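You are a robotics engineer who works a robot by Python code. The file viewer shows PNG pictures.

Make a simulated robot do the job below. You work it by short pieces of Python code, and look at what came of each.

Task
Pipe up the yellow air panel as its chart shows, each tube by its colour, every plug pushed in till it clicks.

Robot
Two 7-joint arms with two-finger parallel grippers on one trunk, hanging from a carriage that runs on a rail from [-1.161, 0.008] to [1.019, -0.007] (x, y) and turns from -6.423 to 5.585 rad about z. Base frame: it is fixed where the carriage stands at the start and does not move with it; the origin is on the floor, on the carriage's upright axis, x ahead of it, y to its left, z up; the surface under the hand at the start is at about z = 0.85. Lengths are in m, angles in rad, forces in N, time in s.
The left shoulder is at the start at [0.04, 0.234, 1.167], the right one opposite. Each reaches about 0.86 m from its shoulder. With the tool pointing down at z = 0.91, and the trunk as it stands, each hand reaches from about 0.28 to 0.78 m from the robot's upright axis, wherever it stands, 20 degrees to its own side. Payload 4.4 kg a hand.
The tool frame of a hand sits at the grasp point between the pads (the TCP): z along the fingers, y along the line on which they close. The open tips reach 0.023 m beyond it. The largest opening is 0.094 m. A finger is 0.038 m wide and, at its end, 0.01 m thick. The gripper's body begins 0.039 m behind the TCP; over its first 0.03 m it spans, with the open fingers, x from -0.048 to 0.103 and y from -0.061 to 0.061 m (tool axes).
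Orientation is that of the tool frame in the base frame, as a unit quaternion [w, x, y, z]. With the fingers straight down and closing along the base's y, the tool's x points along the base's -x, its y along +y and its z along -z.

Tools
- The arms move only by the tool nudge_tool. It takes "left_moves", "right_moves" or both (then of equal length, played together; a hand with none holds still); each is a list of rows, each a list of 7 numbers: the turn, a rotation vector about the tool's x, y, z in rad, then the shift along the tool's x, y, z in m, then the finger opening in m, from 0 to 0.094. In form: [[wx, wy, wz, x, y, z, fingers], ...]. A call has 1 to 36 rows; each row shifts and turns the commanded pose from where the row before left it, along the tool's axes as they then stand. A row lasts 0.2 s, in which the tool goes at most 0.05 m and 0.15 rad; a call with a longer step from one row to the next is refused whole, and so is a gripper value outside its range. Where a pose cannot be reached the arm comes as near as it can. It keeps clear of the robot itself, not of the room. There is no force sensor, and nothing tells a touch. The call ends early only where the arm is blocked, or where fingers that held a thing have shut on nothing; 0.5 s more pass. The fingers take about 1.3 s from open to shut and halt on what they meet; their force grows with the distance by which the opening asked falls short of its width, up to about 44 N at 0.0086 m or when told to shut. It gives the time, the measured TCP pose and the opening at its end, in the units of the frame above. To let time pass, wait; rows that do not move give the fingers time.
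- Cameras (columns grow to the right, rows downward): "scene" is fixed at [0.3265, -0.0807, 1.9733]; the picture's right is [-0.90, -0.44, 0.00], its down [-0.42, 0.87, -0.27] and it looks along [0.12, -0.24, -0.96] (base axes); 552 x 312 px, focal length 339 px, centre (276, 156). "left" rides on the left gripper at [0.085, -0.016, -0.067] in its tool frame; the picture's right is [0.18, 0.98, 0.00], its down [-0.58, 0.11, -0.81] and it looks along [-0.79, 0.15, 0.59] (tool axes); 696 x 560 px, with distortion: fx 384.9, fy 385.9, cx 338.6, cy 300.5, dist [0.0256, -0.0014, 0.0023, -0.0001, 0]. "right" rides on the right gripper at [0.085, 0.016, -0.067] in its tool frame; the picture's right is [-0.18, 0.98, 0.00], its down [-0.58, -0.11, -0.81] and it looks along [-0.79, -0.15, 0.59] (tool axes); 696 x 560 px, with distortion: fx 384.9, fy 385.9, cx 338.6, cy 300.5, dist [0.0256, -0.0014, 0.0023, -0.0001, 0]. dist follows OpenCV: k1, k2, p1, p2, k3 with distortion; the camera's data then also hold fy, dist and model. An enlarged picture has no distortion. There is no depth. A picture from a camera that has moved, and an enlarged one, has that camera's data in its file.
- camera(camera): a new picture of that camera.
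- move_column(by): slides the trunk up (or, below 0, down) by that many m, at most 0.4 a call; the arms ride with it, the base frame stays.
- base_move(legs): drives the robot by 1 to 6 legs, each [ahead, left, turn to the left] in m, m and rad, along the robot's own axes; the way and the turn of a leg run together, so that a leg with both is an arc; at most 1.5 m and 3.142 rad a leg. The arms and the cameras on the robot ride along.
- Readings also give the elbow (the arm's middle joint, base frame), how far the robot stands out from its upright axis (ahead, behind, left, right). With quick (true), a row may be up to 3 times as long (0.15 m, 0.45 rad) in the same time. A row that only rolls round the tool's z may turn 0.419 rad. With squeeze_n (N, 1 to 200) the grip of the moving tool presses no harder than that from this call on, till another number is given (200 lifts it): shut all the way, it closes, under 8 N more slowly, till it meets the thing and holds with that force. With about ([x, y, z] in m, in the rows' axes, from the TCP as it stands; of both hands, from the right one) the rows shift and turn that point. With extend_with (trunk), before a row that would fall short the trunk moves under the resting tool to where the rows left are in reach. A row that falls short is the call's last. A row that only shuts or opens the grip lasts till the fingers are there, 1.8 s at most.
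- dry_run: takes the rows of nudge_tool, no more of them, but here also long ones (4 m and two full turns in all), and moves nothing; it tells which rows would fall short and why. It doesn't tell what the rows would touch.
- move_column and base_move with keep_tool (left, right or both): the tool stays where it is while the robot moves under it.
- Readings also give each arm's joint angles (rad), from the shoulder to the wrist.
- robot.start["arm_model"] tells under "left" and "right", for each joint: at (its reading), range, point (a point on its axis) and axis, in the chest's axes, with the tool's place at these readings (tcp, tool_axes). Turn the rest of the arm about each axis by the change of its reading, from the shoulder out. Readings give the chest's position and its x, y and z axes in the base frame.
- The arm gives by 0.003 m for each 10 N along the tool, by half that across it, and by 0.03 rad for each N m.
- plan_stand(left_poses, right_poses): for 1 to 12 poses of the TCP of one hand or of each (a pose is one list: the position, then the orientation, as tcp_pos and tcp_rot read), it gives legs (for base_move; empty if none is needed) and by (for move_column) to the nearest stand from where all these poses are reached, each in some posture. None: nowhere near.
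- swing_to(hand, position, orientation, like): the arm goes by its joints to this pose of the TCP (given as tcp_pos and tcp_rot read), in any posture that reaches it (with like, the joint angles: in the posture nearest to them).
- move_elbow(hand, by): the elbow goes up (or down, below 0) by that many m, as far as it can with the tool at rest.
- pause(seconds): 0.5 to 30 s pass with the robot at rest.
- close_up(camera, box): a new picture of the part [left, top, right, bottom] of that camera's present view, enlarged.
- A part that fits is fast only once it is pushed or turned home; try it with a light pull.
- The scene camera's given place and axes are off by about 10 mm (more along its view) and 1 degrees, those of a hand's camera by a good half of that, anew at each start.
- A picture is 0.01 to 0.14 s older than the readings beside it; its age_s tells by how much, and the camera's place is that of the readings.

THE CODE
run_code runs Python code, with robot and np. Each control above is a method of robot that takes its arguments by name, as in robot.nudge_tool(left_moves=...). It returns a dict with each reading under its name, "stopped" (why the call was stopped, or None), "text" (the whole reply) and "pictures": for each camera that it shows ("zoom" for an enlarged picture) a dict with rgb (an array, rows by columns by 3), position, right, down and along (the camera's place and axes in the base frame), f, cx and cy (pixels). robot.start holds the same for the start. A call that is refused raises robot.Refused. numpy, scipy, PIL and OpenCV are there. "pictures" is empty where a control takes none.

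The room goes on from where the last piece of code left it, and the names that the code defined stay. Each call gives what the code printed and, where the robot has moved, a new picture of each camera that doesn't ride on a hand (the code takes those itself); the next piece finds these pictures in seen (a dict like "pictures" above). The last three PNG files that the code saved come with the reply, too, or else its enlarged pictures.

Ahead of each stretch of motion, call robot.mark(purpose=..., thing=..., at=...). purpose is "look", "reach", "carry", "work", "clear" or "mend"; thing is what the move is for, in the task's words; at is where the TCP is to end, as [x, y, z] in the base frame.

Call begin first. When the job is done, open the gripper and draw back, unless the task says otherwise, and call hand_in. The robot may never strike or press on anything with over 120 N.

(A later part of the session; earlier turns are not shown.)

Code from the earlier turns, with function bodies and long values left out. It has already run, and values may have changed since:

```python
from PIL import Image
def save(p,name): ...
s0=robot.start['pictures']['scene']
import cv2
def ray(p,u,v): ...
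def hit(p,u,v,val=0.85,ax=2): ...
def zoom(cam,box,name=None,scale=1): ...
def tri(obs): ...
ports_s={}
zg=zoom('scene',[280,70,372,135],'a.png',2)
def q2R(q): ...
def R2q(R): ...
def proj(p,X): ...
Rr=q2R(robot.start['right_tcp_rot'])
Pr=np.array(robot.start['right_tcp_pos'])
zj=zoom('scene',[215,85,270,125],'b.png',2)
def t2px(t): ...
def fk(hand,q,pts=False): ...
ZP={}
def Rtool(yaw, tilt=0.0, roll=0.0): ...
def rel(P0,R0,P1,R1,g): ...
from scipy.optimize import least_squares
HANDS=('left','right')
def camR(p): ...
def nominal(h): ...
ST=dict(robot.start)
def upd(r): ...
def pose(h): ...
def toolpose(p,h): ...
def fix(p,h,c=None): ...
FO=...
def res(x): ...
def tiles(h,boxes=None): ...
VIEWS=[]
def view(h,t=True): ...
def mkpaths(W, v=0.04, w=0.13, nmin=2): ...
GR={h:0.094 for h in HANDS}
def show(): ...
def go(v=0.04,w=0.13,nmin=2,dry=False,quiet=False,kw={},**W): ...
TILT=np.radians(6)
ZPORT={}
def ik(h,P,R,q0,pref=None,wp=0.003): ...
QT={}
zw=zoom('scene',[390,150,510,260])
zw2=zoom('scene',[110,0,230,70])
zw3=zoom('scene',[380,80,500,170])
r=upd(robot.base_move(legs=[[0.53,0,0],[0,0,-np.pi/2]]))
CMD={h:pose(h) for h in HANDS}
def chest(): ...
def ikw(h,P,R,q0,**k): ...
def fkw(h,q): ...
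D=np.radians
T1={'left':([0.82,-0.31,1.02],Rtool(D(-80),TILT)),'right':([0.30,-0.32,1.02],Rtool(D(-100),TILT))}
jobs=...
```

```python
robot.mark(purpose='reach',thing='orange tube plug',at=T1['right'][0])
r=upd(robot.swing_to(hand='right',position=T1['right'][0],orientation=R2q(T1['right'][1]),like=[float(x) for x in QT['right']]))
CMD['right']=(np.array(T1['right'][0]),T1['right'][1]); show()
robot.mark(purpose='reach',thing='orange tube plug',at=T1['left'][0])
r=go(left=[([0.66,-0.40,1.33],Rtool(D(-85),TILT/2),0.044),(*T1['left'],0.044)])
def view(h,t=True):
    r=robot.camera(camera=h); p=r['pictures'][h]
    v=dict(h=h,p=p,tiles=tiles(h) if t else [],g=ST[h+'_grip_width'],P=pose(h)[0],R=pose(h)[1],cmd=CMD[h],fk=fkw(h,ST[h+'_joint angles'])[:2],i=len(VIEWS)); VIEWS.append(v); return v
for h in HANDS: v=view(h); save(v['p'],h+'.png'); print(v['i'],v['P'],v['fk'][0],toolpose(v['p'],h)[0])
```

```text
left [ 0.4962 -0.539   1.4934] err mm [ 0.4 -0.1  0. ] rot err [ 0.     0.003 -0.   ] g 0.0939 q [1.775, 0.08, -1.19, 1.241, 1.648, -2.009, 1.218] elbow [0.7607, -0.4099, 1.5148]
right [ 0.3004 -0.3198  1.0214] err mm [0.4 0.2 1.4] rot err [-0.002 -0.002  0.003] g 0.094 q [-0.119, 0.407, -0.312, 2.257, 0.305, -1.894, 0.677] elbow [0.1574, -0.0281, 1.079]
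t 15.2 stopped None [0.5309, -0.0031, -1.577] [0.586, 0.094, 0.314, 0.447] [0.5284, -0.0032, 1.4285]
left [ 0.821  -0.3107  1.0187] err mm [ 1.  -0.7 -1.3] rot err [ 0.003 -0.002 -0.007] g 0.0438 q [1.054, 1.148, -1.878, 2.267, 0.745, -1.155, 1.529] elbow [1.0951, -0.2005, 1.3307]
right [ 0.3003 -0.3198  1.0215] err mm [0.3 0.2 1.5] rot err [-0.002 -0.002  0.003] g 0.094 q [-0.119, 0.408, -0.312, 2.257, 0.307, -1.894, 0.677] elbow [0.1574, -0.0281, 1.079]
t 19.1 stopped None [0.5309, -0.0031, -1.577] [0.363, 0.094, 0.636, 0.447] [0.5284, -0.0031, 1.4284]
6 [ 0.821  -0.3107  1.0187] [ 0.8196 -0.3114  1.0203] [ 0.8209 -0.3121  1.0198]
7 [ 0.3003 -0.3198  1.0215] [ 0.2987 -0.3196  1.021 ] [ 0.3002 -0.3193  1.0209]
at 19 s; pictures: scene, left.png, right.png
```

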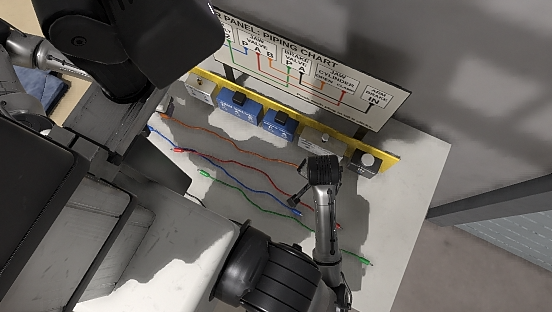

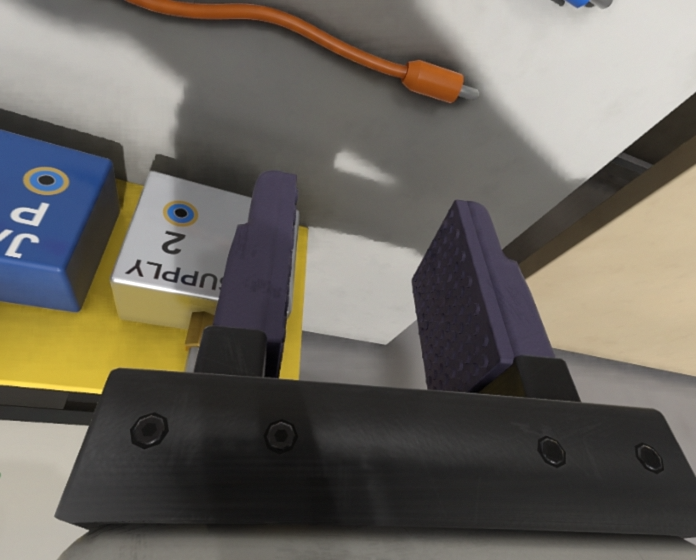

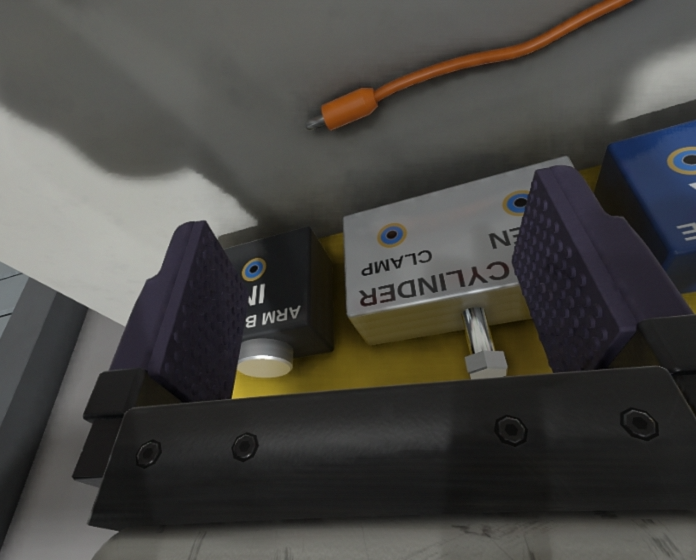

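```python
def zbox(h,u,v,half=58):
    W,H=(552,312) if h=='scene' else (696,560)
    hv=half*H/W
    u=min(max(u,half),W-half); v=min(max(v,hv),H-hv)
    return zoom(h,[round(u-half),round(v-hv),round(u+half),round(v+hv)])
def sheet_save(ims,name,cols=2,gamma=1):
    ims=[Image.fromarray(i['rgb'] if isinstance(i,dict) else i) for i in ims]
    w=max(i.width for i in ims);h=max(i.height for i in ims)
    sh=Image.new('RGB',(w*min(cols,len(ims)),h*((len(ims)+cols-1)//cols)))
    for k,i in enumerate(ims): sh.paste(i,(w*(k%cols),h*(k//cols)))
    if gamma!=1: sh=sh.point(lambda v:255*(v/255)**gamma)
    sh.save(name)
v=VIEWS[6]; v['z']={'orL':zbox('left',440,82),'S2':zbox('left',181,213),'JP':zbox('left',46,181),'f-':zoom('left',[170,160,400,390]),'f+':zoom('left',[380,180,610,400])}
v=VIEWS[7]; v['z']={'orR':zbox('right',343,110),'CL':zbox('right',391,235),'IN':zbox('right',254,268),'OP':zbox('right',520,203),'BA':zbox('right',680,160)}
sheet_save([VIEWS[6]['z'][k] for k in('orL','S2')]+[VIEWS[7]['z'][k] for k in('orR','CL')],'a.png')
sheet_save([VIEWS[6]['z'][k] for k in('f-','f+')],'b.png',gamma=0.55)
```

```text
at 19 s; pictures: a.png, b.png
```

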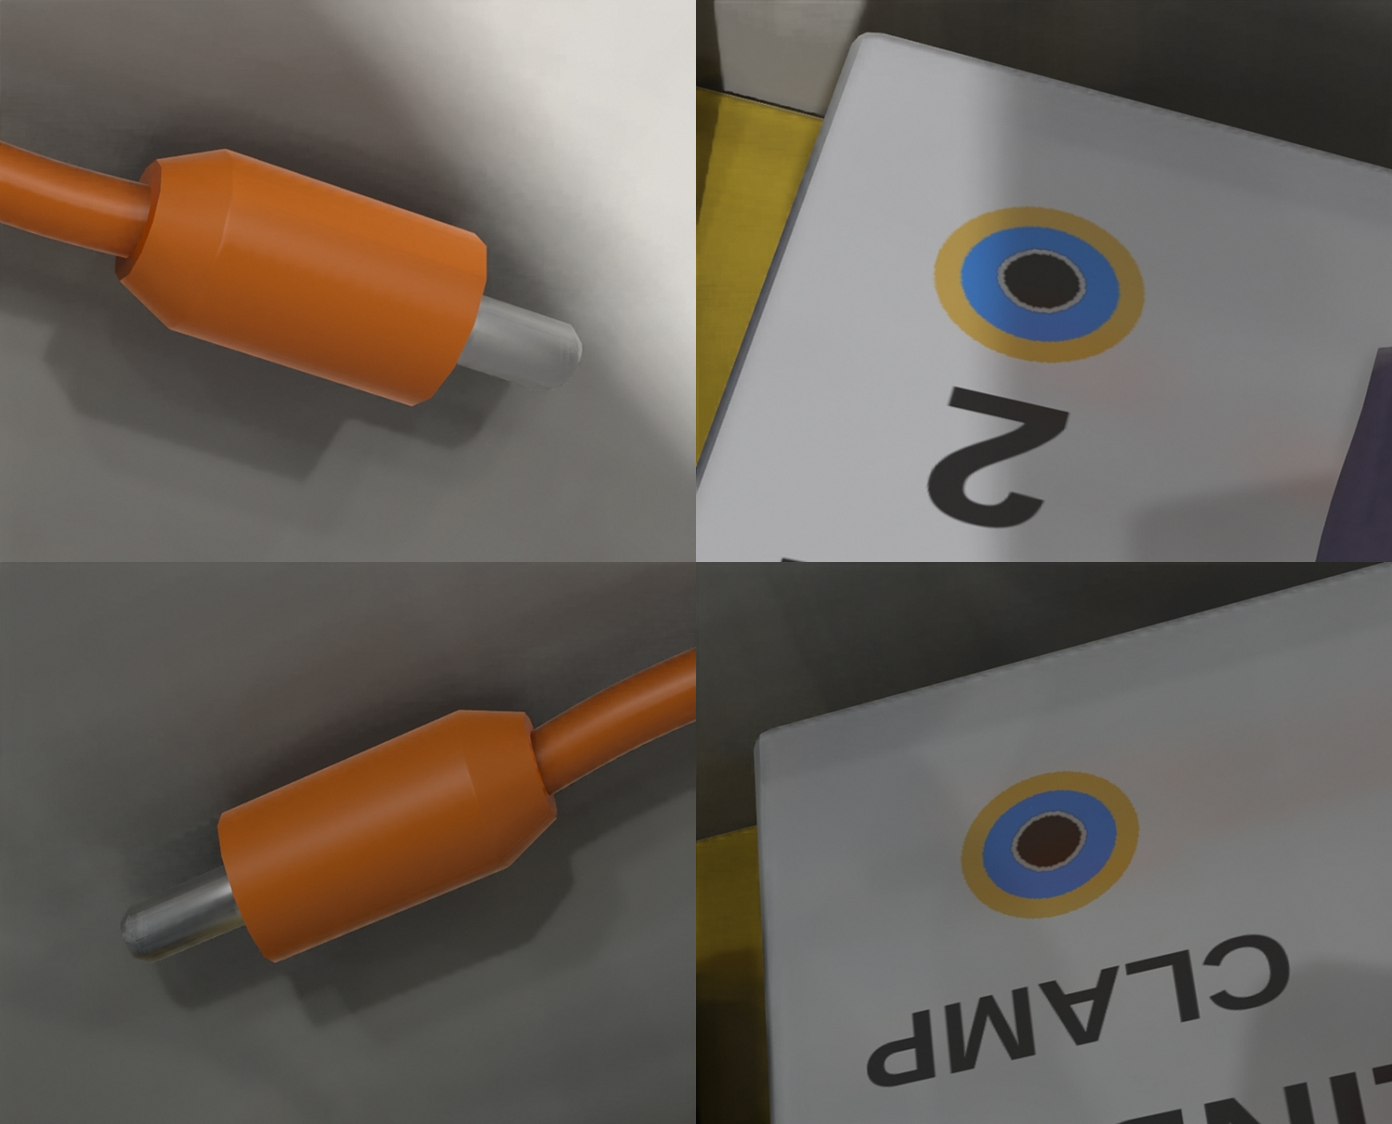

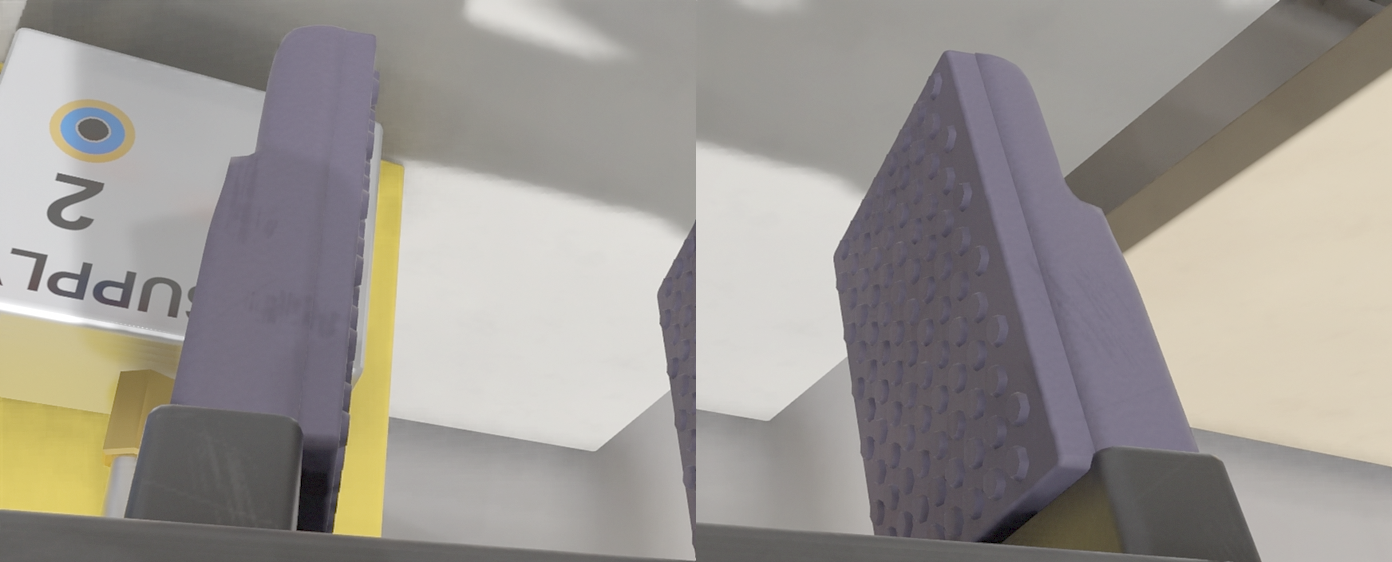

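```python
import time
def ortho(M): U,_,Vt=np.linalg.svd(M); return U@Vt
def lookmount(sg):
    a=np.array([-0.7931,0.1483*sg,0.5908]);a/=np.linalg.norm(a); r=np.array([0.1835*sg,0.983,0]);r-=a*(r@a);r/=np.linalg.norm(r); return np.array([r,np.cross(a,r),a]).T
MNT={'left':(lookmount(1),np.array([0.085,-0.016,-0.067])),'right':(lookmount(-1),np.array([0.085,0.016,-0.067])),'scene':(camR(s0),np.array(s0['position']))}
CAL={'left':np.array([0,0,0,-0.002,-0.006,0.003]),'right':np.array([0,0,0,0.004,-0.010,0.0]),'scene':np.zeros(6)}
def rv(w): return cv2.Rodrigues(np.array(w,float))[0]
def campose(v,c=None,d=None):
    h=v['h']; c=CAL[h] if c is None else c; d=v.get('d',np.zeros(6)) if d is None else d
    R=rv(d[:3])@v['R']; P=v['P']+d[3:]
    return P+R@(MNT[h][1]+c[3:]),R@rv(c[:3])@MNT[h][0]
def pj(cp,p,X):
    Y=(np.atleast_2d(X)-cp[0])@cp[1]; return Y[:,:2]/Y[:,2:]*p['f']+[p['cx'],p['cy']]
def pic(v,p):
    o,R=campose(v); q=dict(p); q['position']=o; q['right'],q['down'],q['along']=R.T; return q
SV=dict(h='scene',P=np.zeros(3),R=np.eye(3),i=-1,p=s0)
for i,v in enumerate(VIEWS): v['i']=i
DIM=np.array([0.008,0.027,0.034,0.0055]); RB=0.0075
TH=np.linspace(0,2*np.pi,48,endpoint=False)
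def axis(pl): return np.array([np.cos(pl[3])*np.cos(pl[4]),np.sin(pl[3])*np.cos(pl[4]),np.sin(pl[4])])
def rings(pl,spec):
    a=axis(pl); e1=np.array([-np.sin(pl[3]),np.cos(pl[3]),0]); e2=np.cross(a,e1); c=np.outer(np.cos(TH),e1)+np.outer(np.sin(TH),e2)
    return np.vstack([pl[:3]+a*s+r*c for s,r in spec])
def sleeve(pl,dim=None):
    dim=DIM if dim is None else dim; return rings(pl,[(0,dim[0]),(-dim[1],dim[0]),(-dim[2],dim[3])])
def hull(uv): return uv[cv2.convexHull(uv.astype(np.float32),returnPoints=False)[:,0]]
def sdist(uv,pts):
    H=hull(uv); E=np.roll(H,-1,0)-H; N=np.c_[E[:,1],-E[:,0]]; N/=np.linalg.norm(N,axis=1)[:,None]+1e-12
    if N[0]@(H[0]-H.mean(0))<0: N=-N
    return (pts@N.T-(N*H).sum(1)).max(1)
def score(rgb,col):
    f=cv2.GaussianBlur(rgb.astype(np.float32),(0,0),0.8); r,g,b=f[...,0],f[...,1],f[...,2]; m=f.max(2)+12
    if col=='or': return np.minimum((r-b)/m-0.42,(g-b)/m*3-0.25)
    if col=='rd': return np.minimum((r-g)/m-0.38,(0.16-(g-b)/m)*3)
    if col=='bl': return (b-r)/m-0.33
    if col=='gr': return np.minimum((g-r)/m-0.28,(g-b)/m*1.5-0.25)
def contour(mask):
    cs,_=cv2.findContours(cv2.resize(mask.astype(np.float32),None,fx=3,fy=3,interpolation=cv2.INTER_LINEAR).__gt__(0).astype(np.uint8),cv2.RETR_EXTERNAL,cv2.CHAIN_APPROX_NONE)
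    return [(c[:,0]+0.5)/3-0.5 for c in cs]
PO=0.5
def plugedges(v,p,col,pl,thr=None):
    if col=='bk':
        f=cv2.GaussianBlur(p['rgb'].astype(np.float32),(0,0),0.8).mean(2); sc=(thr or 60)-f
    else: sc=score(p['rgb'],col)
    cs=[c for c in contour(sc) if len(c)>100]
    if not cs: return None
    pts=np.vstack(cs)+PO; H,W=sc.shape; pts=pts[(pts[:,0]>2)&(pts[:,1]>2)&(pts[:,0]<W-2)&(pts[:,1]<H-2)]
    cp=campose(v); uv=pj(cp,p,sleeve(pl)); rp=DIM[0]*p['f']/((pl[:3]-cp[0])@cp[1][:,2])
    # shift model onto the thick blob
    k=max(3,int(rp*1.25)|1); m=cv2.morphologyEx((sc>0).astype(np.uint8),cv2.MORPH_OPEN,cv2.getStructuringElement(cv2.MORPH_ELLIPSE,(k,k)))
    n,lab,st,ce=cv2.connectedComponentsWithStats(m)
    if n<2: return None
    c0=pj(cp,p,pl[:3]-axis(pl)*0.0165)[0]; j=1+np.argmin(np.linalg.norm(ce[1:]-c0,axis=1))
    pl=pl.copy(); pl[:3]+=cp[1][:,:2]@(ce[j]-c0)*DIM[0]/rp; pl0=pl.copy()
    for gate in(0.5,0.3,0.15,0.08):
        e=sdist(pj(cp,p,sleeve(pl)),pts); q=pts[np.abs(e)<max(1.5,gate*rp)]
        if len(q)<40: return None
        q=q[np.linspace(0,len(q)-1,100).astype(int)]
        s=least_squares(lambda x:np.r_[sdist(pj(cp,p,sleeve(x)),q),(x-pl0)/[.01,.01,.004,.2,.02]],pl,loss='soft_l1',x_scale=[1e-3]*3+[.03]*2); pl=s.x
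    return q,pl,np.sqrt(np.mean(s.fun[:100]**2))
def portedges(v,p,X):
    f=cv2.GaussianBlur(p['rgb'].astype(np.float32),(0,0),0.7); sc=(f[...,2]-f[...,0])/(f[...,2]+f[...,0]+10)
    cp=campose(v); c0=pj(cp,p,X)[0]; ring=pj(cp,p,X+RB*np.c_[np.cos(TH),0*TH,np.sin(TH)]); A=cv2.contourArea(ring.astype(np.float32)); rp=np.sqrt(A/np.pi)
    best=None
    for c in contour(sc-0.14):
        a=cv2.contourArea(cv2.convexHull(c.astype(np.float32)))
        if 0.3*A<a<1.4*A:
            d=np.linalg.norm(c.mean(0)-c0)
            if best is None or d<best[0]: best=(d,c)
    n,lab,st,ce=cv2.connectedComponentsWithStats((sc>0.14).astype(np.uint8))
    for j in range(1,n):
        if 0.2*A<st[j,4]<1.2*A:
            d=np.linalg.norm(ce[j]-c0)
            if best is None or d<best[0]: best=(d,ce[j][None])
    if best is None or best[0]>5*rp: return None
    c=best[1].mean(0)
    from scipy.ndimage import map_coordinates
    for it,(lo,hi) in enumerate([(0.6,1.4),(0.75,1.25),(0.85,1.15)]):
        pts=[];mod=[]
        for e in ring-c0:
            t=np.linspace(lo-0.1,hi+0.1,81); xy=c+np.outer(t,e); val=map_coordinates(sc,[xy[:,1],xy[:,0]],order=1,mode='constant',cval=np.nan)
            k=max(1,int(0.11/(t[1]-t[0]))); dd=val[:-2*k]-val[2*k:]; dd[~((val[:-2*k]>0.08)&(val[2*k:]<-0.04))]=0
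            j=np.nanargmax(dd)
            if dd[j]<0.2: continue
            good=np.where(dd>0.5*dd[j])[0]; good=good[np.abs(good-j)<2.5*k]; tt=(t[good+k]*dd[good]).sum()/dd[good].sum(); pts.append(c+tt*e); mod.append(e)
        if len(pts)<10: return None
        pts=np.array(pts); s=least_squares(lambda x:np.r_[sdist((ring-c0)*x[2]+x[:2],pts),(x[2]-1)*20],[*c,1],loss='soft_l1'); c=s.x[:2]
    return pts[np.abs(s.fun[:-1])<1.5]+PO,c+PO
PL={};OBS=[]
for n,(t,rr) in dict(orL=((187,109),(330,166)),orR=((940-552,192),(778-552,133)),blL=((1302-1104,117),(1433-1104,191)),blR=((381,508-312),(226,426-312)),rdL=((726-552,460-312),(880-552,476-312)),rdR=((1477-1104,545-312),(1327-1104,450-312)),grL=((193,740-624),(335,814-624)),grR=((935-552,845-624),(774-552,758-624)),bkL=((1303-1104,734-624),(1438-1104,820-624)),bkR=((378,1166-936),(224,1066-936))).items():
    a=hit(ZP[n],*t,0.858);b=hit(ZP[n],*rr,0.858);d=(a-b)/np.linalg.norm(a-b); PL[n]=np.r_[b+d*0.034,np.arctan2(d[1],d[0]),0]; print(n,PL[n],np.linalg.norm(a-b))
PORT={n:np.array([X[0],-0.421,0.91]) for n,X in ports_s.items()}
def bestpic(v,X,n,margin=0.022):
    if n in v.get('z',{}): return v['z'][n]
    cp=campose(v); dep=(X-cp[0])@cp[1][:,2]
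    if dep<0.05: return None
    best=None
    for p in v['tiles']:
        u,w=pj(cp,p,X)[0]; m=min(u,696-u,w,562-w)/(p['f']/dep)
        if m>margin and(best is None or m>best[0]): best=(m,p)
    return best and best[1]
DBG=[]
def crop(p,pts,model=None):
    im=p['rgb'].copy(); c=(pts.max(0)+pts.min(0))/2; s=300/(1.5*np.ptp(pts,axis=0).max()); M=np.array([[s,0,150-s*(c[0]-PO)],[0,s,150-s*(c[1]-PO)]]); im=cv2.warpAffine(im,M,(300,300))
    for q in (pts-c)*s+150: cv2.circle(im,tuple(int(round(x)) for x in q),1,(255,255,255),-1)
    return im
def addplug(v,n,p=None):
    p=p or bestpic(v,PL[n][:3]-0.017*axis(PL[n]),n)
    if p is None: return
    r=plugedges(v,p,n[:2],PL[n])
    if r is None or r[2]>1.6: print('fail',v['i'],n,r and r[2]); return
    OBS.append(dict(k='plug',v=v,p=p,n=n,pts=r[0])); im=crop(p,r[0]); cv2.putText(im,f"{v['i']} {n} {r[2]:.1f}",(5,20),0,0.6,(255,255,0),2); DBG.append(im); return r[1]
def addport(v,n,p=None):
    p=p or bestpic(v,PORT[n],n,0.008)
    if p is None: return
    r=portedges(v,p,PORT[n])
    if r is None or len(r[0])<14: print('fail',v['i'],n); return
    OBS.append(dict(k='port',v=v,p=p,n=n,pts=r[0])); im=crop(p,r[0]); cv2.putText(im,f"{v['i']} {n}",(5,20),0,0.6,(255,255,0),2); DBG.append(im); return r[1]
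for n in PL:
    if n[:2]!='bk': addplug(SV,n,ZP[n])
for n in PORT: addport(SV,n,ZPORT[n])
for i,ns in {0:['orL','rdL','grL'],1:['orL','rdL','blL'],2:['orL','rdL','blL','S1','S2'],3:['orL','rdL','blL','grL'],6:['orL','S2','JP'],7:['orR','CL','IN','OP','BA']}.items():
    for n in ns: (addport if n in PORT else addplug)(VIEWS[i],n)
sheet_save(DBG,'a.png',cols=7)
```

```text
orL [ 0.894  -0.319   0.858   0.0609  0.    ] 0.04719869677223494
orR [ 0.2728 -0.3562  0.858  -3.0494  0.    ] 0.04759376014302246
blL [ 0.9244 -0.2582  0.858  -0.0631  0.    ] 0.04651143709654231
blR [ 0.3021 -0.2175  0.858   3.1066  0.    ] 0.047194455450947324
rdL [ 0.7877 -0.2263  0.858   0.3449  0.    ] 0.04461597756548878
rdR [ 0.173  -0.2345  0.858   3.0234  0.    ] 0.04649174238403171
grL [ 0.6682 -0.1997  0.858  -0.0257  0.    ] 0.04621152384579408
grR [ 0.0456 -0.1725  0.858   3.1016  0.    ] 0.04602696044803944
bkL [ 0.7764 -0.1287  0.858  -0.099   0.    ] 0.04678286309863695
bkR [ 0.1568 -0.0579  0.858   3.035   0.    ] 0.04588621476440408
fail -1 grL None
at 19 s; pictures: none, as the robot has not moved
```

```python
sheet_save([cv2.resize(d,(200,200),interpolation=cv2.INTER_AREA) for d in DBG],'a.png',cols=7)
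FOBS=[(VIEWS[0] if h=='left' else VIEWS[1],p,sg,0.094,uv) for h,p,sg,uv in FO]
FOBS+=[(VIEWS[6],VIEWS[6]['z']['f-'],-1,0.0438,[(376,35),None,None]),(VIEWS[6],VIEWS[6]['z']['f+'],1,0.0438,[(945-696,50),(833-696,257),None])]
GL=dict(zt=0.85,yaw=0.0,y0=-0.421,zp=0.91,fw=0.018,fz=0.023,fg=0.0005)
def ba(verbose=True):
    var={}
    for h in CAL: var['c'+h]=CAL[h]
    vs={o['v']['i']:o['v'] for o in OBS if o['v']['i']>=0}
    for i,v in vs.items(): var[f'v{i}']=v.get('d',np.zeros(6))
    pls=sorted({o['n'] for o in OBS if o['k']=='plug'})
    for n in pls: var['p'+n]=PL[n]
    for n in PORT: var['o'+n]=PORT[n]
    var['dim']=DIM; var['rb']=np.array([RB]); var['g']=np.array(list(GL.values()))
    var={k:np.array(x,float) for k,x in var.items()}; idx={};k0=0
    for k,x in var.items(): idx[k]=slice(k0,k0+len(x)); k0+=len(x)
    F=[]
    for o in OBS:
        v=o['v']; w=np.sqrt(8/len(o['pts']))/0.5; keys=['c'+v['h']]+([f"v{v['i']}"] if v['i']>=0 else [])
        def cp(V,v=v): return campose(v,V['c'+v['h']],V.get(f"v{v['i']}",np.zeros(6)))
        if o['k']=='plug': F.append((keys+['p'+o['n'],'dim'],lambda V,o=o,cp=cp,w=w:w*sdist(pj(cp(V),o['p'],sleeve(V['p'+o['n']],V['dim'])),o['pts'])*0.6,o))
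        else: F.append((keys+['o'+o['n'],'rb','g'],lambda V,o=o,cp=cp,w=w:w*sdist(pj(cp(V),o['p'],V['o'+o['n']]+V['rb'][0]*np.c_[np.cos(TH),V['g'][1]*np.cos(TH),np.sin(TH)]),o['pts']),o))
    for v,p,sg,g,uv in FOBS:
        def ff(V,v=v,p=p,sg=sg,g=g,uv=uv):
            c=campose(dict(h=v['h'],P=np.zeros(3),R=np.eye(3)),V['c'+v['h']]); G=V['g']
            return np.concatenate([(pj(c,p,np.array([s*G[4],sg*(g/2+G[6]),G[5]]))[0]-w)/2.5 for s,w in zip((1,-1),uv) if w])
        F.append((['c'+v['h'],'g'],ff,dict(k='fing',v=v,n=sg)))
    for h in CAL: F.append((['c'+h],lambda V,h=h:V['c'+h]/(np.array([.015]*3+[.015]*3) if h=='scene' else np.array([.01]*3+[.006]*3)),None))
    for i in vs: F.append(([f'v{i}'],lambda V,i=i:V[f'v{i}']/np.array([.002]*3+[.0005]*3),None))
    for n in pls: F.append((['p'+n,'g','dim'],lambda V,n=n:np.array([(V['p'+n][2]-V['g'][0]-V['dim'][0])/0.0003,V['p'+n][4]/0.01])*(0.1 if n=='rdL' else 1),None))
    for n in PORT: F.append((['o'+n,'g'],lambda V,n=n:np.array([V['o'+n][1]-V['g'][2]-V['g'][1]*(V['o'+n][0]-0.5),V['o'+n][2]-V['g'][3]])/0.0001,None))
    F.append((['g'],lambda V:(V['g'][4:]-[0.0183,0.0228,0.0005])/[0.001,0.0005,0.0005],None))
    for it in range(10):
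        H=np.zeros((k0,k0));b=np.zeros(k0);cost=0
        for keys,f,o in F:
            r=f(var); J=[];ii=[]
            for k in keys:
                for j in range(len(var[k])):
                    var[k][j]+=1e-6; J.append((f(var)-r)/1e-6); var[k][j]-=1e-6; ii.append(idx[k].start+j)
            J=np.array(J).T; H[np.ix_(ii,ii)]+=J.T@J; b[ii]+=J.T@r; cost+=r@r
        dx=-np.linalg.solve(H+np.eye(k0)*(1e4 if it<3 else 1),b)
        for k in var: var[k]+=dx[idx[k]]
        if np.abs(dx).max()<2e-5: break
    sd=np.sqrt(np.diag(np.linalg.inv(H)))
    for h in CAL: CAL[h]=var['c'+h]
    for i,v in vs.items(): v['d']=var[f'v{i}']
    for n in pls: PL[n]=var['p'+n]
    for n in PORT: PORT[n]=var['o'+n]
    DIM[:]=var['dim']; globals()['RB']=float(var['rb'][0]); GL.update(zip(list(GL),var['g']))
    print('cost',cost,'it',it)
    for k in var:
        if verbose or k[0] in'cgd': print(k,(var[k]*1e3).round(1),'+-',(sd[idx[k]]*1e3).round(1))
    print([(o['v']['i'],o['n'],round(float(f(var)@f(var)),1)) for keys,f,o in F if o and f(var)@f(var)>12])
t=time.time(); ba(); print(time.time()-t)
```

```text
cost 187.10557565229087 it 9
cleft [-4.9 -3.2 -3.8 -2.1 -7.9  2.1] +- [1.6 1.8 1.7 0.6 0.3 0.7]
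cright [ -9.4   7.5  -6.5   4.1 -10.2  -0. ] +- [1.5 1.6 1.8 0.5 0.3 0.7]
cscene [-4.3  2.1  4.1 -2.8 -5.1  1.3] +- [2.3 1.4 1.4 1.5 2.6 1.4]
v0 [ 0.4 -0.4 -1.  -0.1  0.2  0.2] +- [1.5 1.5 1.5 0.5 0.5 0.5]
v1 [ 0.2 -1.  -0.4  0.  -0.   0.1] +- [1.6 1.4 1.5 0.5 0.5 0.5]
v2 [ 1.7 -0.3 -1.5  0.1 -0.1 -0.2] +- [1.4 1.5 1.3 0.5 0.5 0.5]
v3 [ 0.   0.8  1.3 -0.1  0.  -0. ] +- [1.4 1.4 1.5 0.5 0.5 0.5]
v6 [ 0.2  0.7  1.9  0.1 -0.1  0.4] +- [1.8 1.6 1.4 0.4 0.4 0.4]
v7 [ 0.6 -0.8 -0.2 -0.  -0.1 -0.4] +- [1.7 1.5 1.4 0.4 0.4 0.4]
pblL [ 918.1 -266.2  858.   -53.2    2.4] +- [0.7 0.8 1.  9.  9.2]
pblR [ 299.4 -226.8  858.  3075.8    0.3] +- [ 0.5  0.6  1.  10.7  9.9]
pgrL [ 661.4 -208.5  858.   -38.7   -0.9] +- [ 0.6  0.6  1.  11.7  9.6]
pgrR [  42.1 -183.5  858.  3101.5    0.7] +- [ 0.8  0.9  1.  10.1 10. ]
porL [ 888.5 -327.   858.2   67.2    4.8] +- [0.7 0.8 1.  5.3 8.5]
porR [  270.5  -365.6   857.9 -3075.8    -2.4] +- [0.5 0.7 1.  6.5 8.7]
prdL [ 780.1 -235.7  857.8  331.7  -66.2] +- [ 0.6  0.7  1.1  9.7 22. ]
prdR [ 170.3 -245.2  858.  3002.6    0.7] +- [ 0.6  0.8  1.  10.7  9.8]
oS1 [ 801.9 -430.1  909.9] +- [0.6 0.7 0.9]
oS2 [ 751.9 -429.9  909.8] +- [0.5 0.7 0.9]
oJP [ 682.  -429.5  909.8] +- [0.5 0.7 0.9]
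oJA [ 631.9 -429.3  909.8] +- [0.5 0.6 0.9]
oJB [ 582.  -429.1  909.8] +- [0.4 0.6 0.9]
oBP [ 507.2 -428.7  909.8] +- [0.4 0.6 0.9]
oBA [ 457.1 -428.5  909.8] +- [0.4 0.6 0.9]
oOP [ 372.2 -428.1  909.8] +- [0.4 0.7 0.9]
oCL [ 292.3 -427.7  909.9] +- [0.5 0.7 0.9]
oIN [ 187.4 -427.2  909.9] +- [0.6 0.8 0.9]
dim [ 7.3 25.9 32.1  4.8] +- [0.  0.2 0.1 0.1]
rb [7.5] +- [0.]
g [ 850.7   -4.7 -428.7  909.8   18.3   22.8    0.5] +- [1.  1.5 0.6 0.9 0.2 0.5 0.2]
[(6, 'orL', 20.1), (7, 'orR', 18.3)]
1.2634053230285645
at 19 s; pictures: a.png
```

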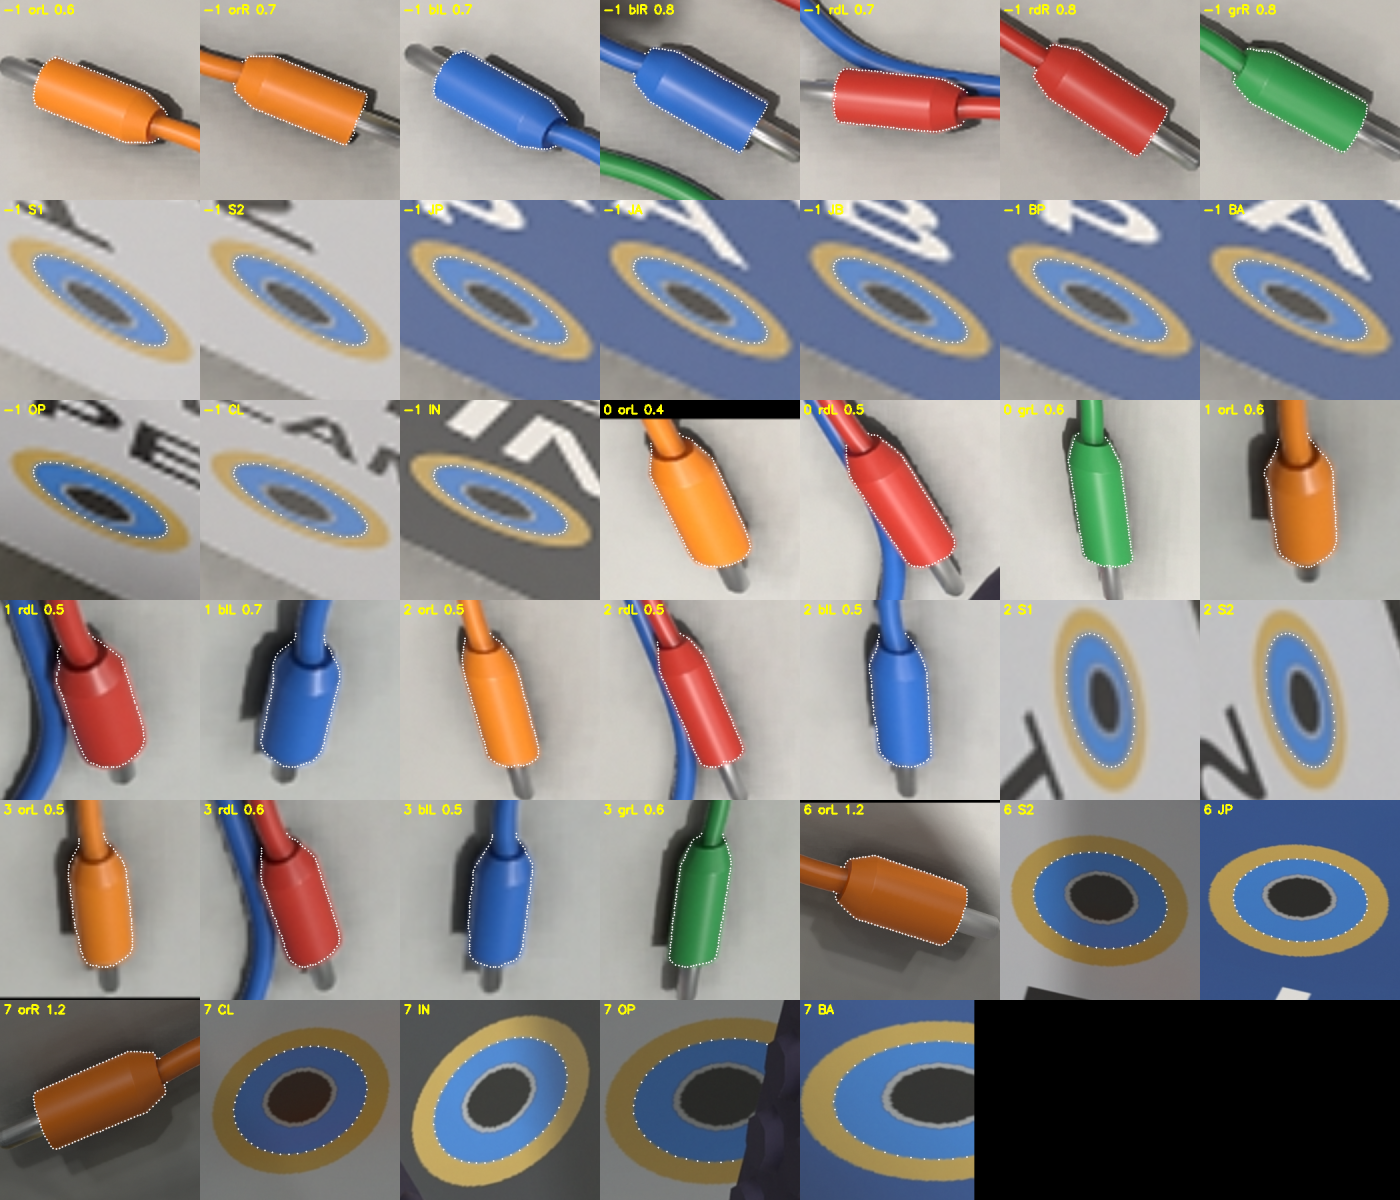

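```python
TILT=D(5)
def grasp(n,sf=0.012,tilt=TILT,gap=0.0007):
    pl=PL[n]; a=np.array([np.cos(pl[3]),np.sin(pl[3]),0])
    P=pl[:3]-a*(sf+0.0183*np.cos(tilt)+0.023*np.sin(tilt)); P[2]=0.85+gap+0.0183*abs(np.sin(tilt))+0.023*np.cos(tilt)
    return P,Rtool(pl[3],tilt)
UP=np.array([0,0,1.])
G={'left':grasp('orL'),'right':grasp('orR')}
robot.mark(purpose='reach',thing='orange tube plugs',at=list(map(float,G['left'][0])))
r=go(**{h:[(G[h][0]+0.022*UP,G[h][1],0.036)] for h in HANDS})
def zat(v,X,half=58):
    u,w=proj(pic(v,v['p']),X); return zbox(v['h'],u,w,half)
def lookplug(h,n):
    v=view(h,False); v['z']={n:zat(v,PL[n][:3]-0.012*axis(PL[n]))}; print(n,addplug(v,n),PL[n]); return v
DBG=[]
vs=[lookplug('left','orL'),lookplug('right','orR')]
sheet_save([v['p'] for v in vs]+[list(v['z'].values())[0] for v in vs],'a.png')
for v in vs: v['z']['f']=zoom(v['h'],[260,160,460,320])
sheet_save([v['z']['f'] for v in vs],'b.png',gamma=0.55)
```

```text
left [ 0.8594 -0.3303  0.898 ] err mm [ 3.  -1.1  0.8] rot err [-0.001 -0.001 -0.001] g 0.0357 q [0.744, 1.012, -1.682, 1.845, 0.778, -1.054, 2.766] elbow [1.0627, -0.198, 1.2607]
right [ 0.3016 -0.3641  0.8984] err mm [-1.  -0.6  1.2] rot err [ 0.005 -0.001 -0.006] g 0.0357 q [-0.096, -0.037, -0.031, 1.784, -0.126, -1.686, 1.517] elbow [0.311, -0.0387, 1.0529]
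t 22.1 stopped None [0.5309, -0.0031, -1.577] [0.412, 0.094, 0.609, 0.294] [0.5293, -0.003, 1.4289]
fail 8 orL 1.8103103680292918
orL None [ 0.8885 -0.327   0.8582  0.0672  0.0048]
fail 9 orR 1.8460289937435759
orR None [ 0.2705 -0.3656  0.8579 -3.0758 -0.0024]
at 22 s; pictures: scene, a.png, b.png
```

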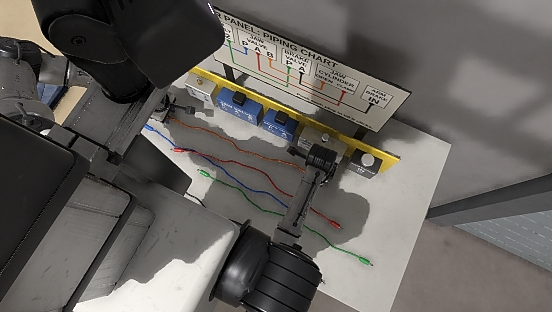

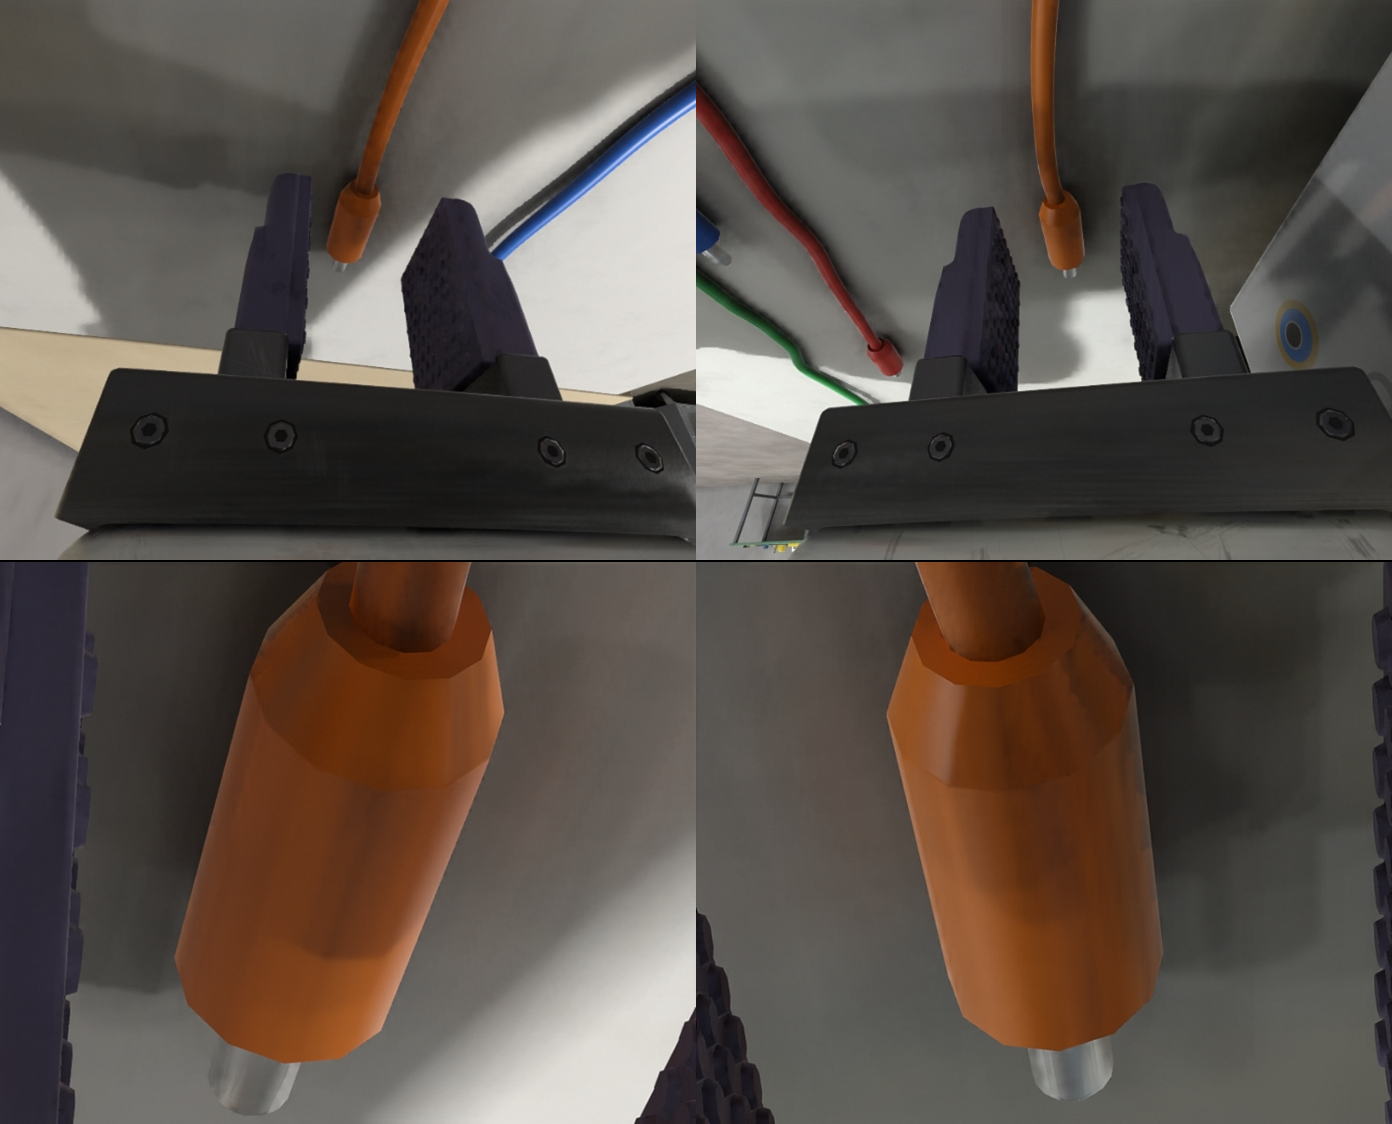

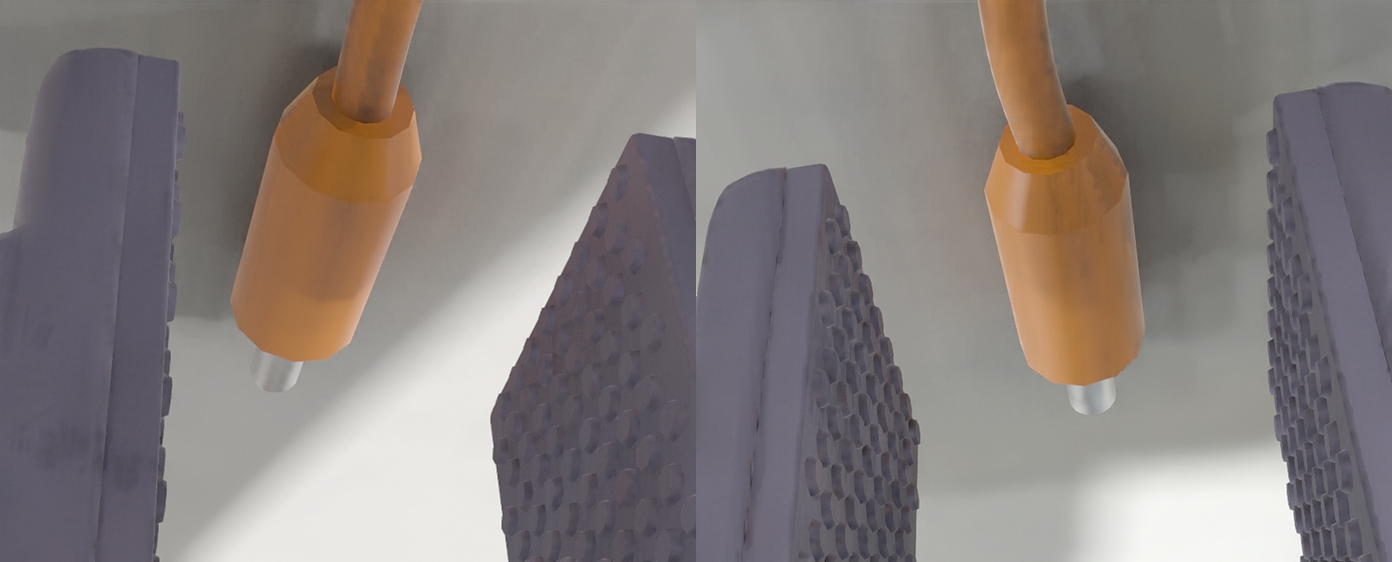

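```python
T12=np.radians(15+30*np.arange(12))
def rings(pl,spec,th=T12):
    a=axis(pl); e1=np.array([-np.sin(pl[3]),np.cos(pl[3]),0]); e2=np.cross(a,e1); c=np.outer(np.cos(th),e1)+np.outer(np.sin(th),e2)
    return np.vstack([pl[:3]+a*s+r*c for s,r in spec])
DIM[:]=[0.0075,0.026,0.032,0.0048]
def addplug(v,n,p=None,lim=3):
    p=p or bestpic(v,PL[n][:3]-0.017*axis(PL[n]),n)
    if p is None: return
    r=plugedges(v,p,n[:2],PL[n])
    if r is None or r[2]>lim: print('fail',v['i'],n,r and r[2]); return
    e=sdist(pj(campose(v),p,sleeve(r[1])),r[0]); pts=r[0][np.abs(e)<max(1.5,3*np.median(np.abs(e)))]
    OBS.append(dict(k='plug',v=v,p=p,n=n,pts=pts)); im=crop(p,pts); cv2.putText(im,f"{v['i']} {n} {r[2]:.1f}",(5,20),0,0.6,(255,255,0),2); DBG.append(im); return r[1]
old=[o for o in OBS if o['k']=='plug']; OBS[:]=[o for o in OBS if o['k']!='plug']
for o in old: addplug(o['v'],o['n'],o['p'])
DBG=[]
print(addplug(vs[0],'orL'),addplug(vs[1],'orR'))
vs[1]['z']['IN']=zat(vs[1],PORT['IN']); addport(vs[1],'IN')
vs[1]['z']['rdR']=zat(vs[1],PL['rdR'][:3]); addplug(vs[1],'rdR')
FOBS+=[(vs[0],vs[0]['z']['f'],-1,0.0357,[(178,61),None]),(vs[0],vs[0]['z']['f'],1,0.0357,[(632,132),(490,418)]),(vs[1],vs[1]['z']['f'],-1,0.0357,[(827-696,163),(917-696,428)]),(vs[1],vs[1]['z']['f'],1,0.0357,[(1273-696,95),(1270-696,368)])]
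ba(False)
for k in('orL','orR','rdL','rdR'): print(k,PL[k])
print([v['d'] for v in vs],PORT)
sheet_save(DBG,'a.png',cols=4)
zjc=pic(SV,zj); yf=PORT['JA'][1]
tl=hit(zjc,140/2,208/2,yf,1); tr=hit(zjc,768/2,503/2,yf,1); print(tl,tr); zt=(tl[2]+tr[2])/2
cb=hit(zjc,548/2,339/2,zt); print(cb,hit(zjc,402/2,273/2,zt),hit(zjc,536/2,282/2,cb[1],1),hit(zjc,878/2,312/2,zt))
zgc=pic(SV,zg)
for t in[(-0.019,0.057,0.023),(0.019,0.057,0.023),(-0.048,0.013,-0.045),(-0.048,0.013,-0.08),(-0.048,-0.013,-0.08),(-0.026,0.042,-0.039),(0.026,0.042,-0.039)]: print(t,2*proj(zgc,Pr+Rr@np.array(t)))
```

```text
[ 0.8929 -0.3278  0.8563  0.0374  0.0899] [ 0.2651 -0.3649  0.8549 -3.0729  0.0697]
fail 9 IN
cost 581.0757731614142 it 9
cleft [-4.4 -4.  -3.4 -1.8 -7.8  1.7] +- [1.4 1.6 1.4 0.3 0.2 0.6]
cright [-10.1   5.6  -5.1   5.1 -10.1  -1.3] +- [1.3 1.4 1.3 0.3 0.2 0.6]
cscene [-3.4  5.7  1.1  1.3 -4.6  6.3] +- [2.3 2.  1.  2.3 2.6 1.6]
dim [ 7.3 26.3 32.2  4.9] +- [0.  0.1 0.1 0.1]
g [ 851.3   -6.5 -429.   910.1   18.2   22.8    0.8] +- [0.7 1.  0.4 0.7 0.1 0.5 0.1]
[(6, 'orL', 62.6), (7, 'orR', 82.7), (8, 'orL', 44.5), (9, 'orR', 22.1), (9, 'rdR', 152.6), (9, 1, 39.6)]
orL [ 0.8891 -0.3278  0.8589  0.0591  0.0052]
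orR [ 0.2696 -0.3651  0.8584 -3.0797  0.0033]
rdL [ 0.7807 -0.236   0.8583  0.3265 -0.0758]
rdR [ 0.1691 -0.2438  0.8586  2.9928 -0.0013]
[array([ 0.0005,  0.0008,  0.0012, -0.0006,  0.0007,  0.0004]), array([-0.    , -0.0004,  0.0013,  0.0008, -0.0002,  0.0003])] {'S1': array([ 0.8023, -0.4309,  0.9101]), 'S2': array([ 0.7522, -0.4306,  0.9101]), 'JP': array([ 0.6823, -0.4301,  0.9101]), 'JA': array([ 0.6321, -0.4298,  0.9101]), 'JB': array([ 0.5821, -0.4295,  0.9101]), 'BP': array([ 0.507 , -0.429 ,  0.9101]), 'BA': array([ 0.4568, -0.4287,  0.9101]), 'OP': array([ 0.3716, -0.4281,  0.9102]), 'CL': array([ 0.2913, -0.4276,  0.9102]), 'IN': array([ 0.186 , -0.4269,  0.9102])}
[ 0.7038 -0.4298  0.9702] [ 0.558  -0.4298  0.9666]
[ 0.6148 -0.4416  0.9684] [ 0.6487 -0.4414  0.9684] [ 0.6147 -0.4416  0.9967] [ 0.5563 -0.477   0.9684]
(-0.019, 0.057, 0.023) [232.4344 557.4166]
(0.019, 0.057, 0.023) [373.0552 621.676 ]
(-0.048, 0.013, -0.045) [215.248  240.6041]
(-0.048, 0.013, -0.08) [222.7589 170.1818]
(-0.048, -0.013, -0.08) [272.7938  74.4046]
(-0.026, 0.042, -0.039) [246.8144 394.9934]
(0.026, 0.042, -0.039) [454.1481 488.3887]
at 22 s; pictures: a.png
```

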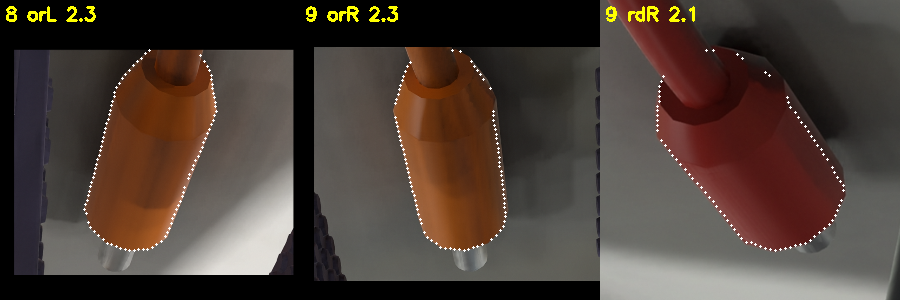

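```python
OBS[:]=[o for o in OBS if not(o['v']['i']==9 and o['n']=='rdR')]
FOBS[-1][4][1]=None
ba(False)
for k in('orL','orR'): print(k,PL[k])
def rebase(h,v=None):
    P,R=pose(h)
    if v is not None and 'd' in v: P=P+v['d'][3:]; R=rv(v['d'][:3])@R
    CMD[h]=(P,R)
for h,v in zip(HANDS,vs): rebase(h,v)
G={'left':grasp('orL',gap=0.001),'right':grasp('orR',gap=0.001)}
r=go(v=0.012,**{h:[(*G[h],0.036)] for h in HANDS})
def grip(g,hs=HANDS,**kw):
    r=upd(robot.nudge_tool(**{h+'_moves':[[0,0,0,0,0,0,g]] for h in hs},**kw))
    for h in hs: GR[h]=g
    show(); return r
if all(abs(pose(h)[0][2]-G[h][0][2])<0.0013 for h in HANDS):
    grip(0.0)
vs=[view(h,False) for h in HANDS]
for v in vs: v['z']={'f':zoom(v['h'],[270,170,450,315])}
sheet_save([v['p'] for v in vs]+[v['z']['f'] for v in vs],'a.png',gamma=0.7)
```

```text
cost 353.0436803868592 it 9
cleft [-5.5 -3.8 -3.6 -1.5 -8.   1.5] +- [1.4 1.6 1.4 0.3 0.2 0.6]
cright [ -9.3   6.9  -4.8   5.1 -10.   -1.1] +- [1.4 1.5 1.4 0.3 0.2 0.6]
cscene [-3.9  2.8  1.8 -2.2 -4.3  4.4] +- [2.3 2.  1.  2.3 2.6 1.6]
dim [ 7.4 26.4 32.2  4.9] +- [0.  0.1 0.1 0.1]
g [ 850.5   -6.7 -428.7  909.7   18.5   22.8    0.9] +- [0.7 1.  0.4 0.6 0.1 0.5 0.1]
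[(6, 'orL', 42.7), (7, 'orR', 53.2), (8, 'orL', 51.1), (9, 'orR', 28.2)]
orL [ 0.8895 -0.3277  0.8581  0.0592  0.0084]
orR [ 0.2695 -0.3649  0.8578 -3.0823  0.0034]
left [ 0.8557 -0.3303  0.875 ] err mm [-1.6 -0.7 -0.5] rot err [-0.    -0.001 -0.005] g 0.0357 q [0.714, 0.974, -1.684, 1.778, 0.763, -1.019, 2.752] elbow [1.0551, -0.1982, 1.2457]
right [ 0.3023 -0.3605  0.8755] err mm [ 0.6  2.5 -0. ] rot err [-0.005  0.003  0.003] g 0.0359 q [-0.105, -0.024, -0.04, 1.723, -0.119, -1.611, 1.534] elbow [0.3052, -0.0311, 1.0519]
t 23.2 stopped None [0.5309, -0.0031, -1.577] [0.409, 0.094, 0.6, 0.293] [0.5299, -0.0041, 1.4271]
left [ 0.8572 -0.3295  0.8749] err mm [-0.1  0.1 -0.6] rot err [-0.    -0.001 -0.005] g 0.0133 q [0.714, 0.976, -1.684, 1.78, 0.763, -1.018, 2.752] elbow [1.0559, -0.1992, 1.2466]
right [ 0.3023 -0.3603  0.8754] err mm [ 0.6  2.7 -0.1] rot err [-0.003 -0.001  0.005] g 0.0133 q [-0.105, -0.024, -0.04, 1.723, -0.117, -1.613, 1.532] elbow [0.3052, -0.0311, 1.0519]
t 24.6 stopped None [0.5309, -0.0031, -1.577] [0.409, 0.094, 0.601, 0.293] [0.5299, -0.004, 1.427]
at 25 s; pictures: scene, a.png
```

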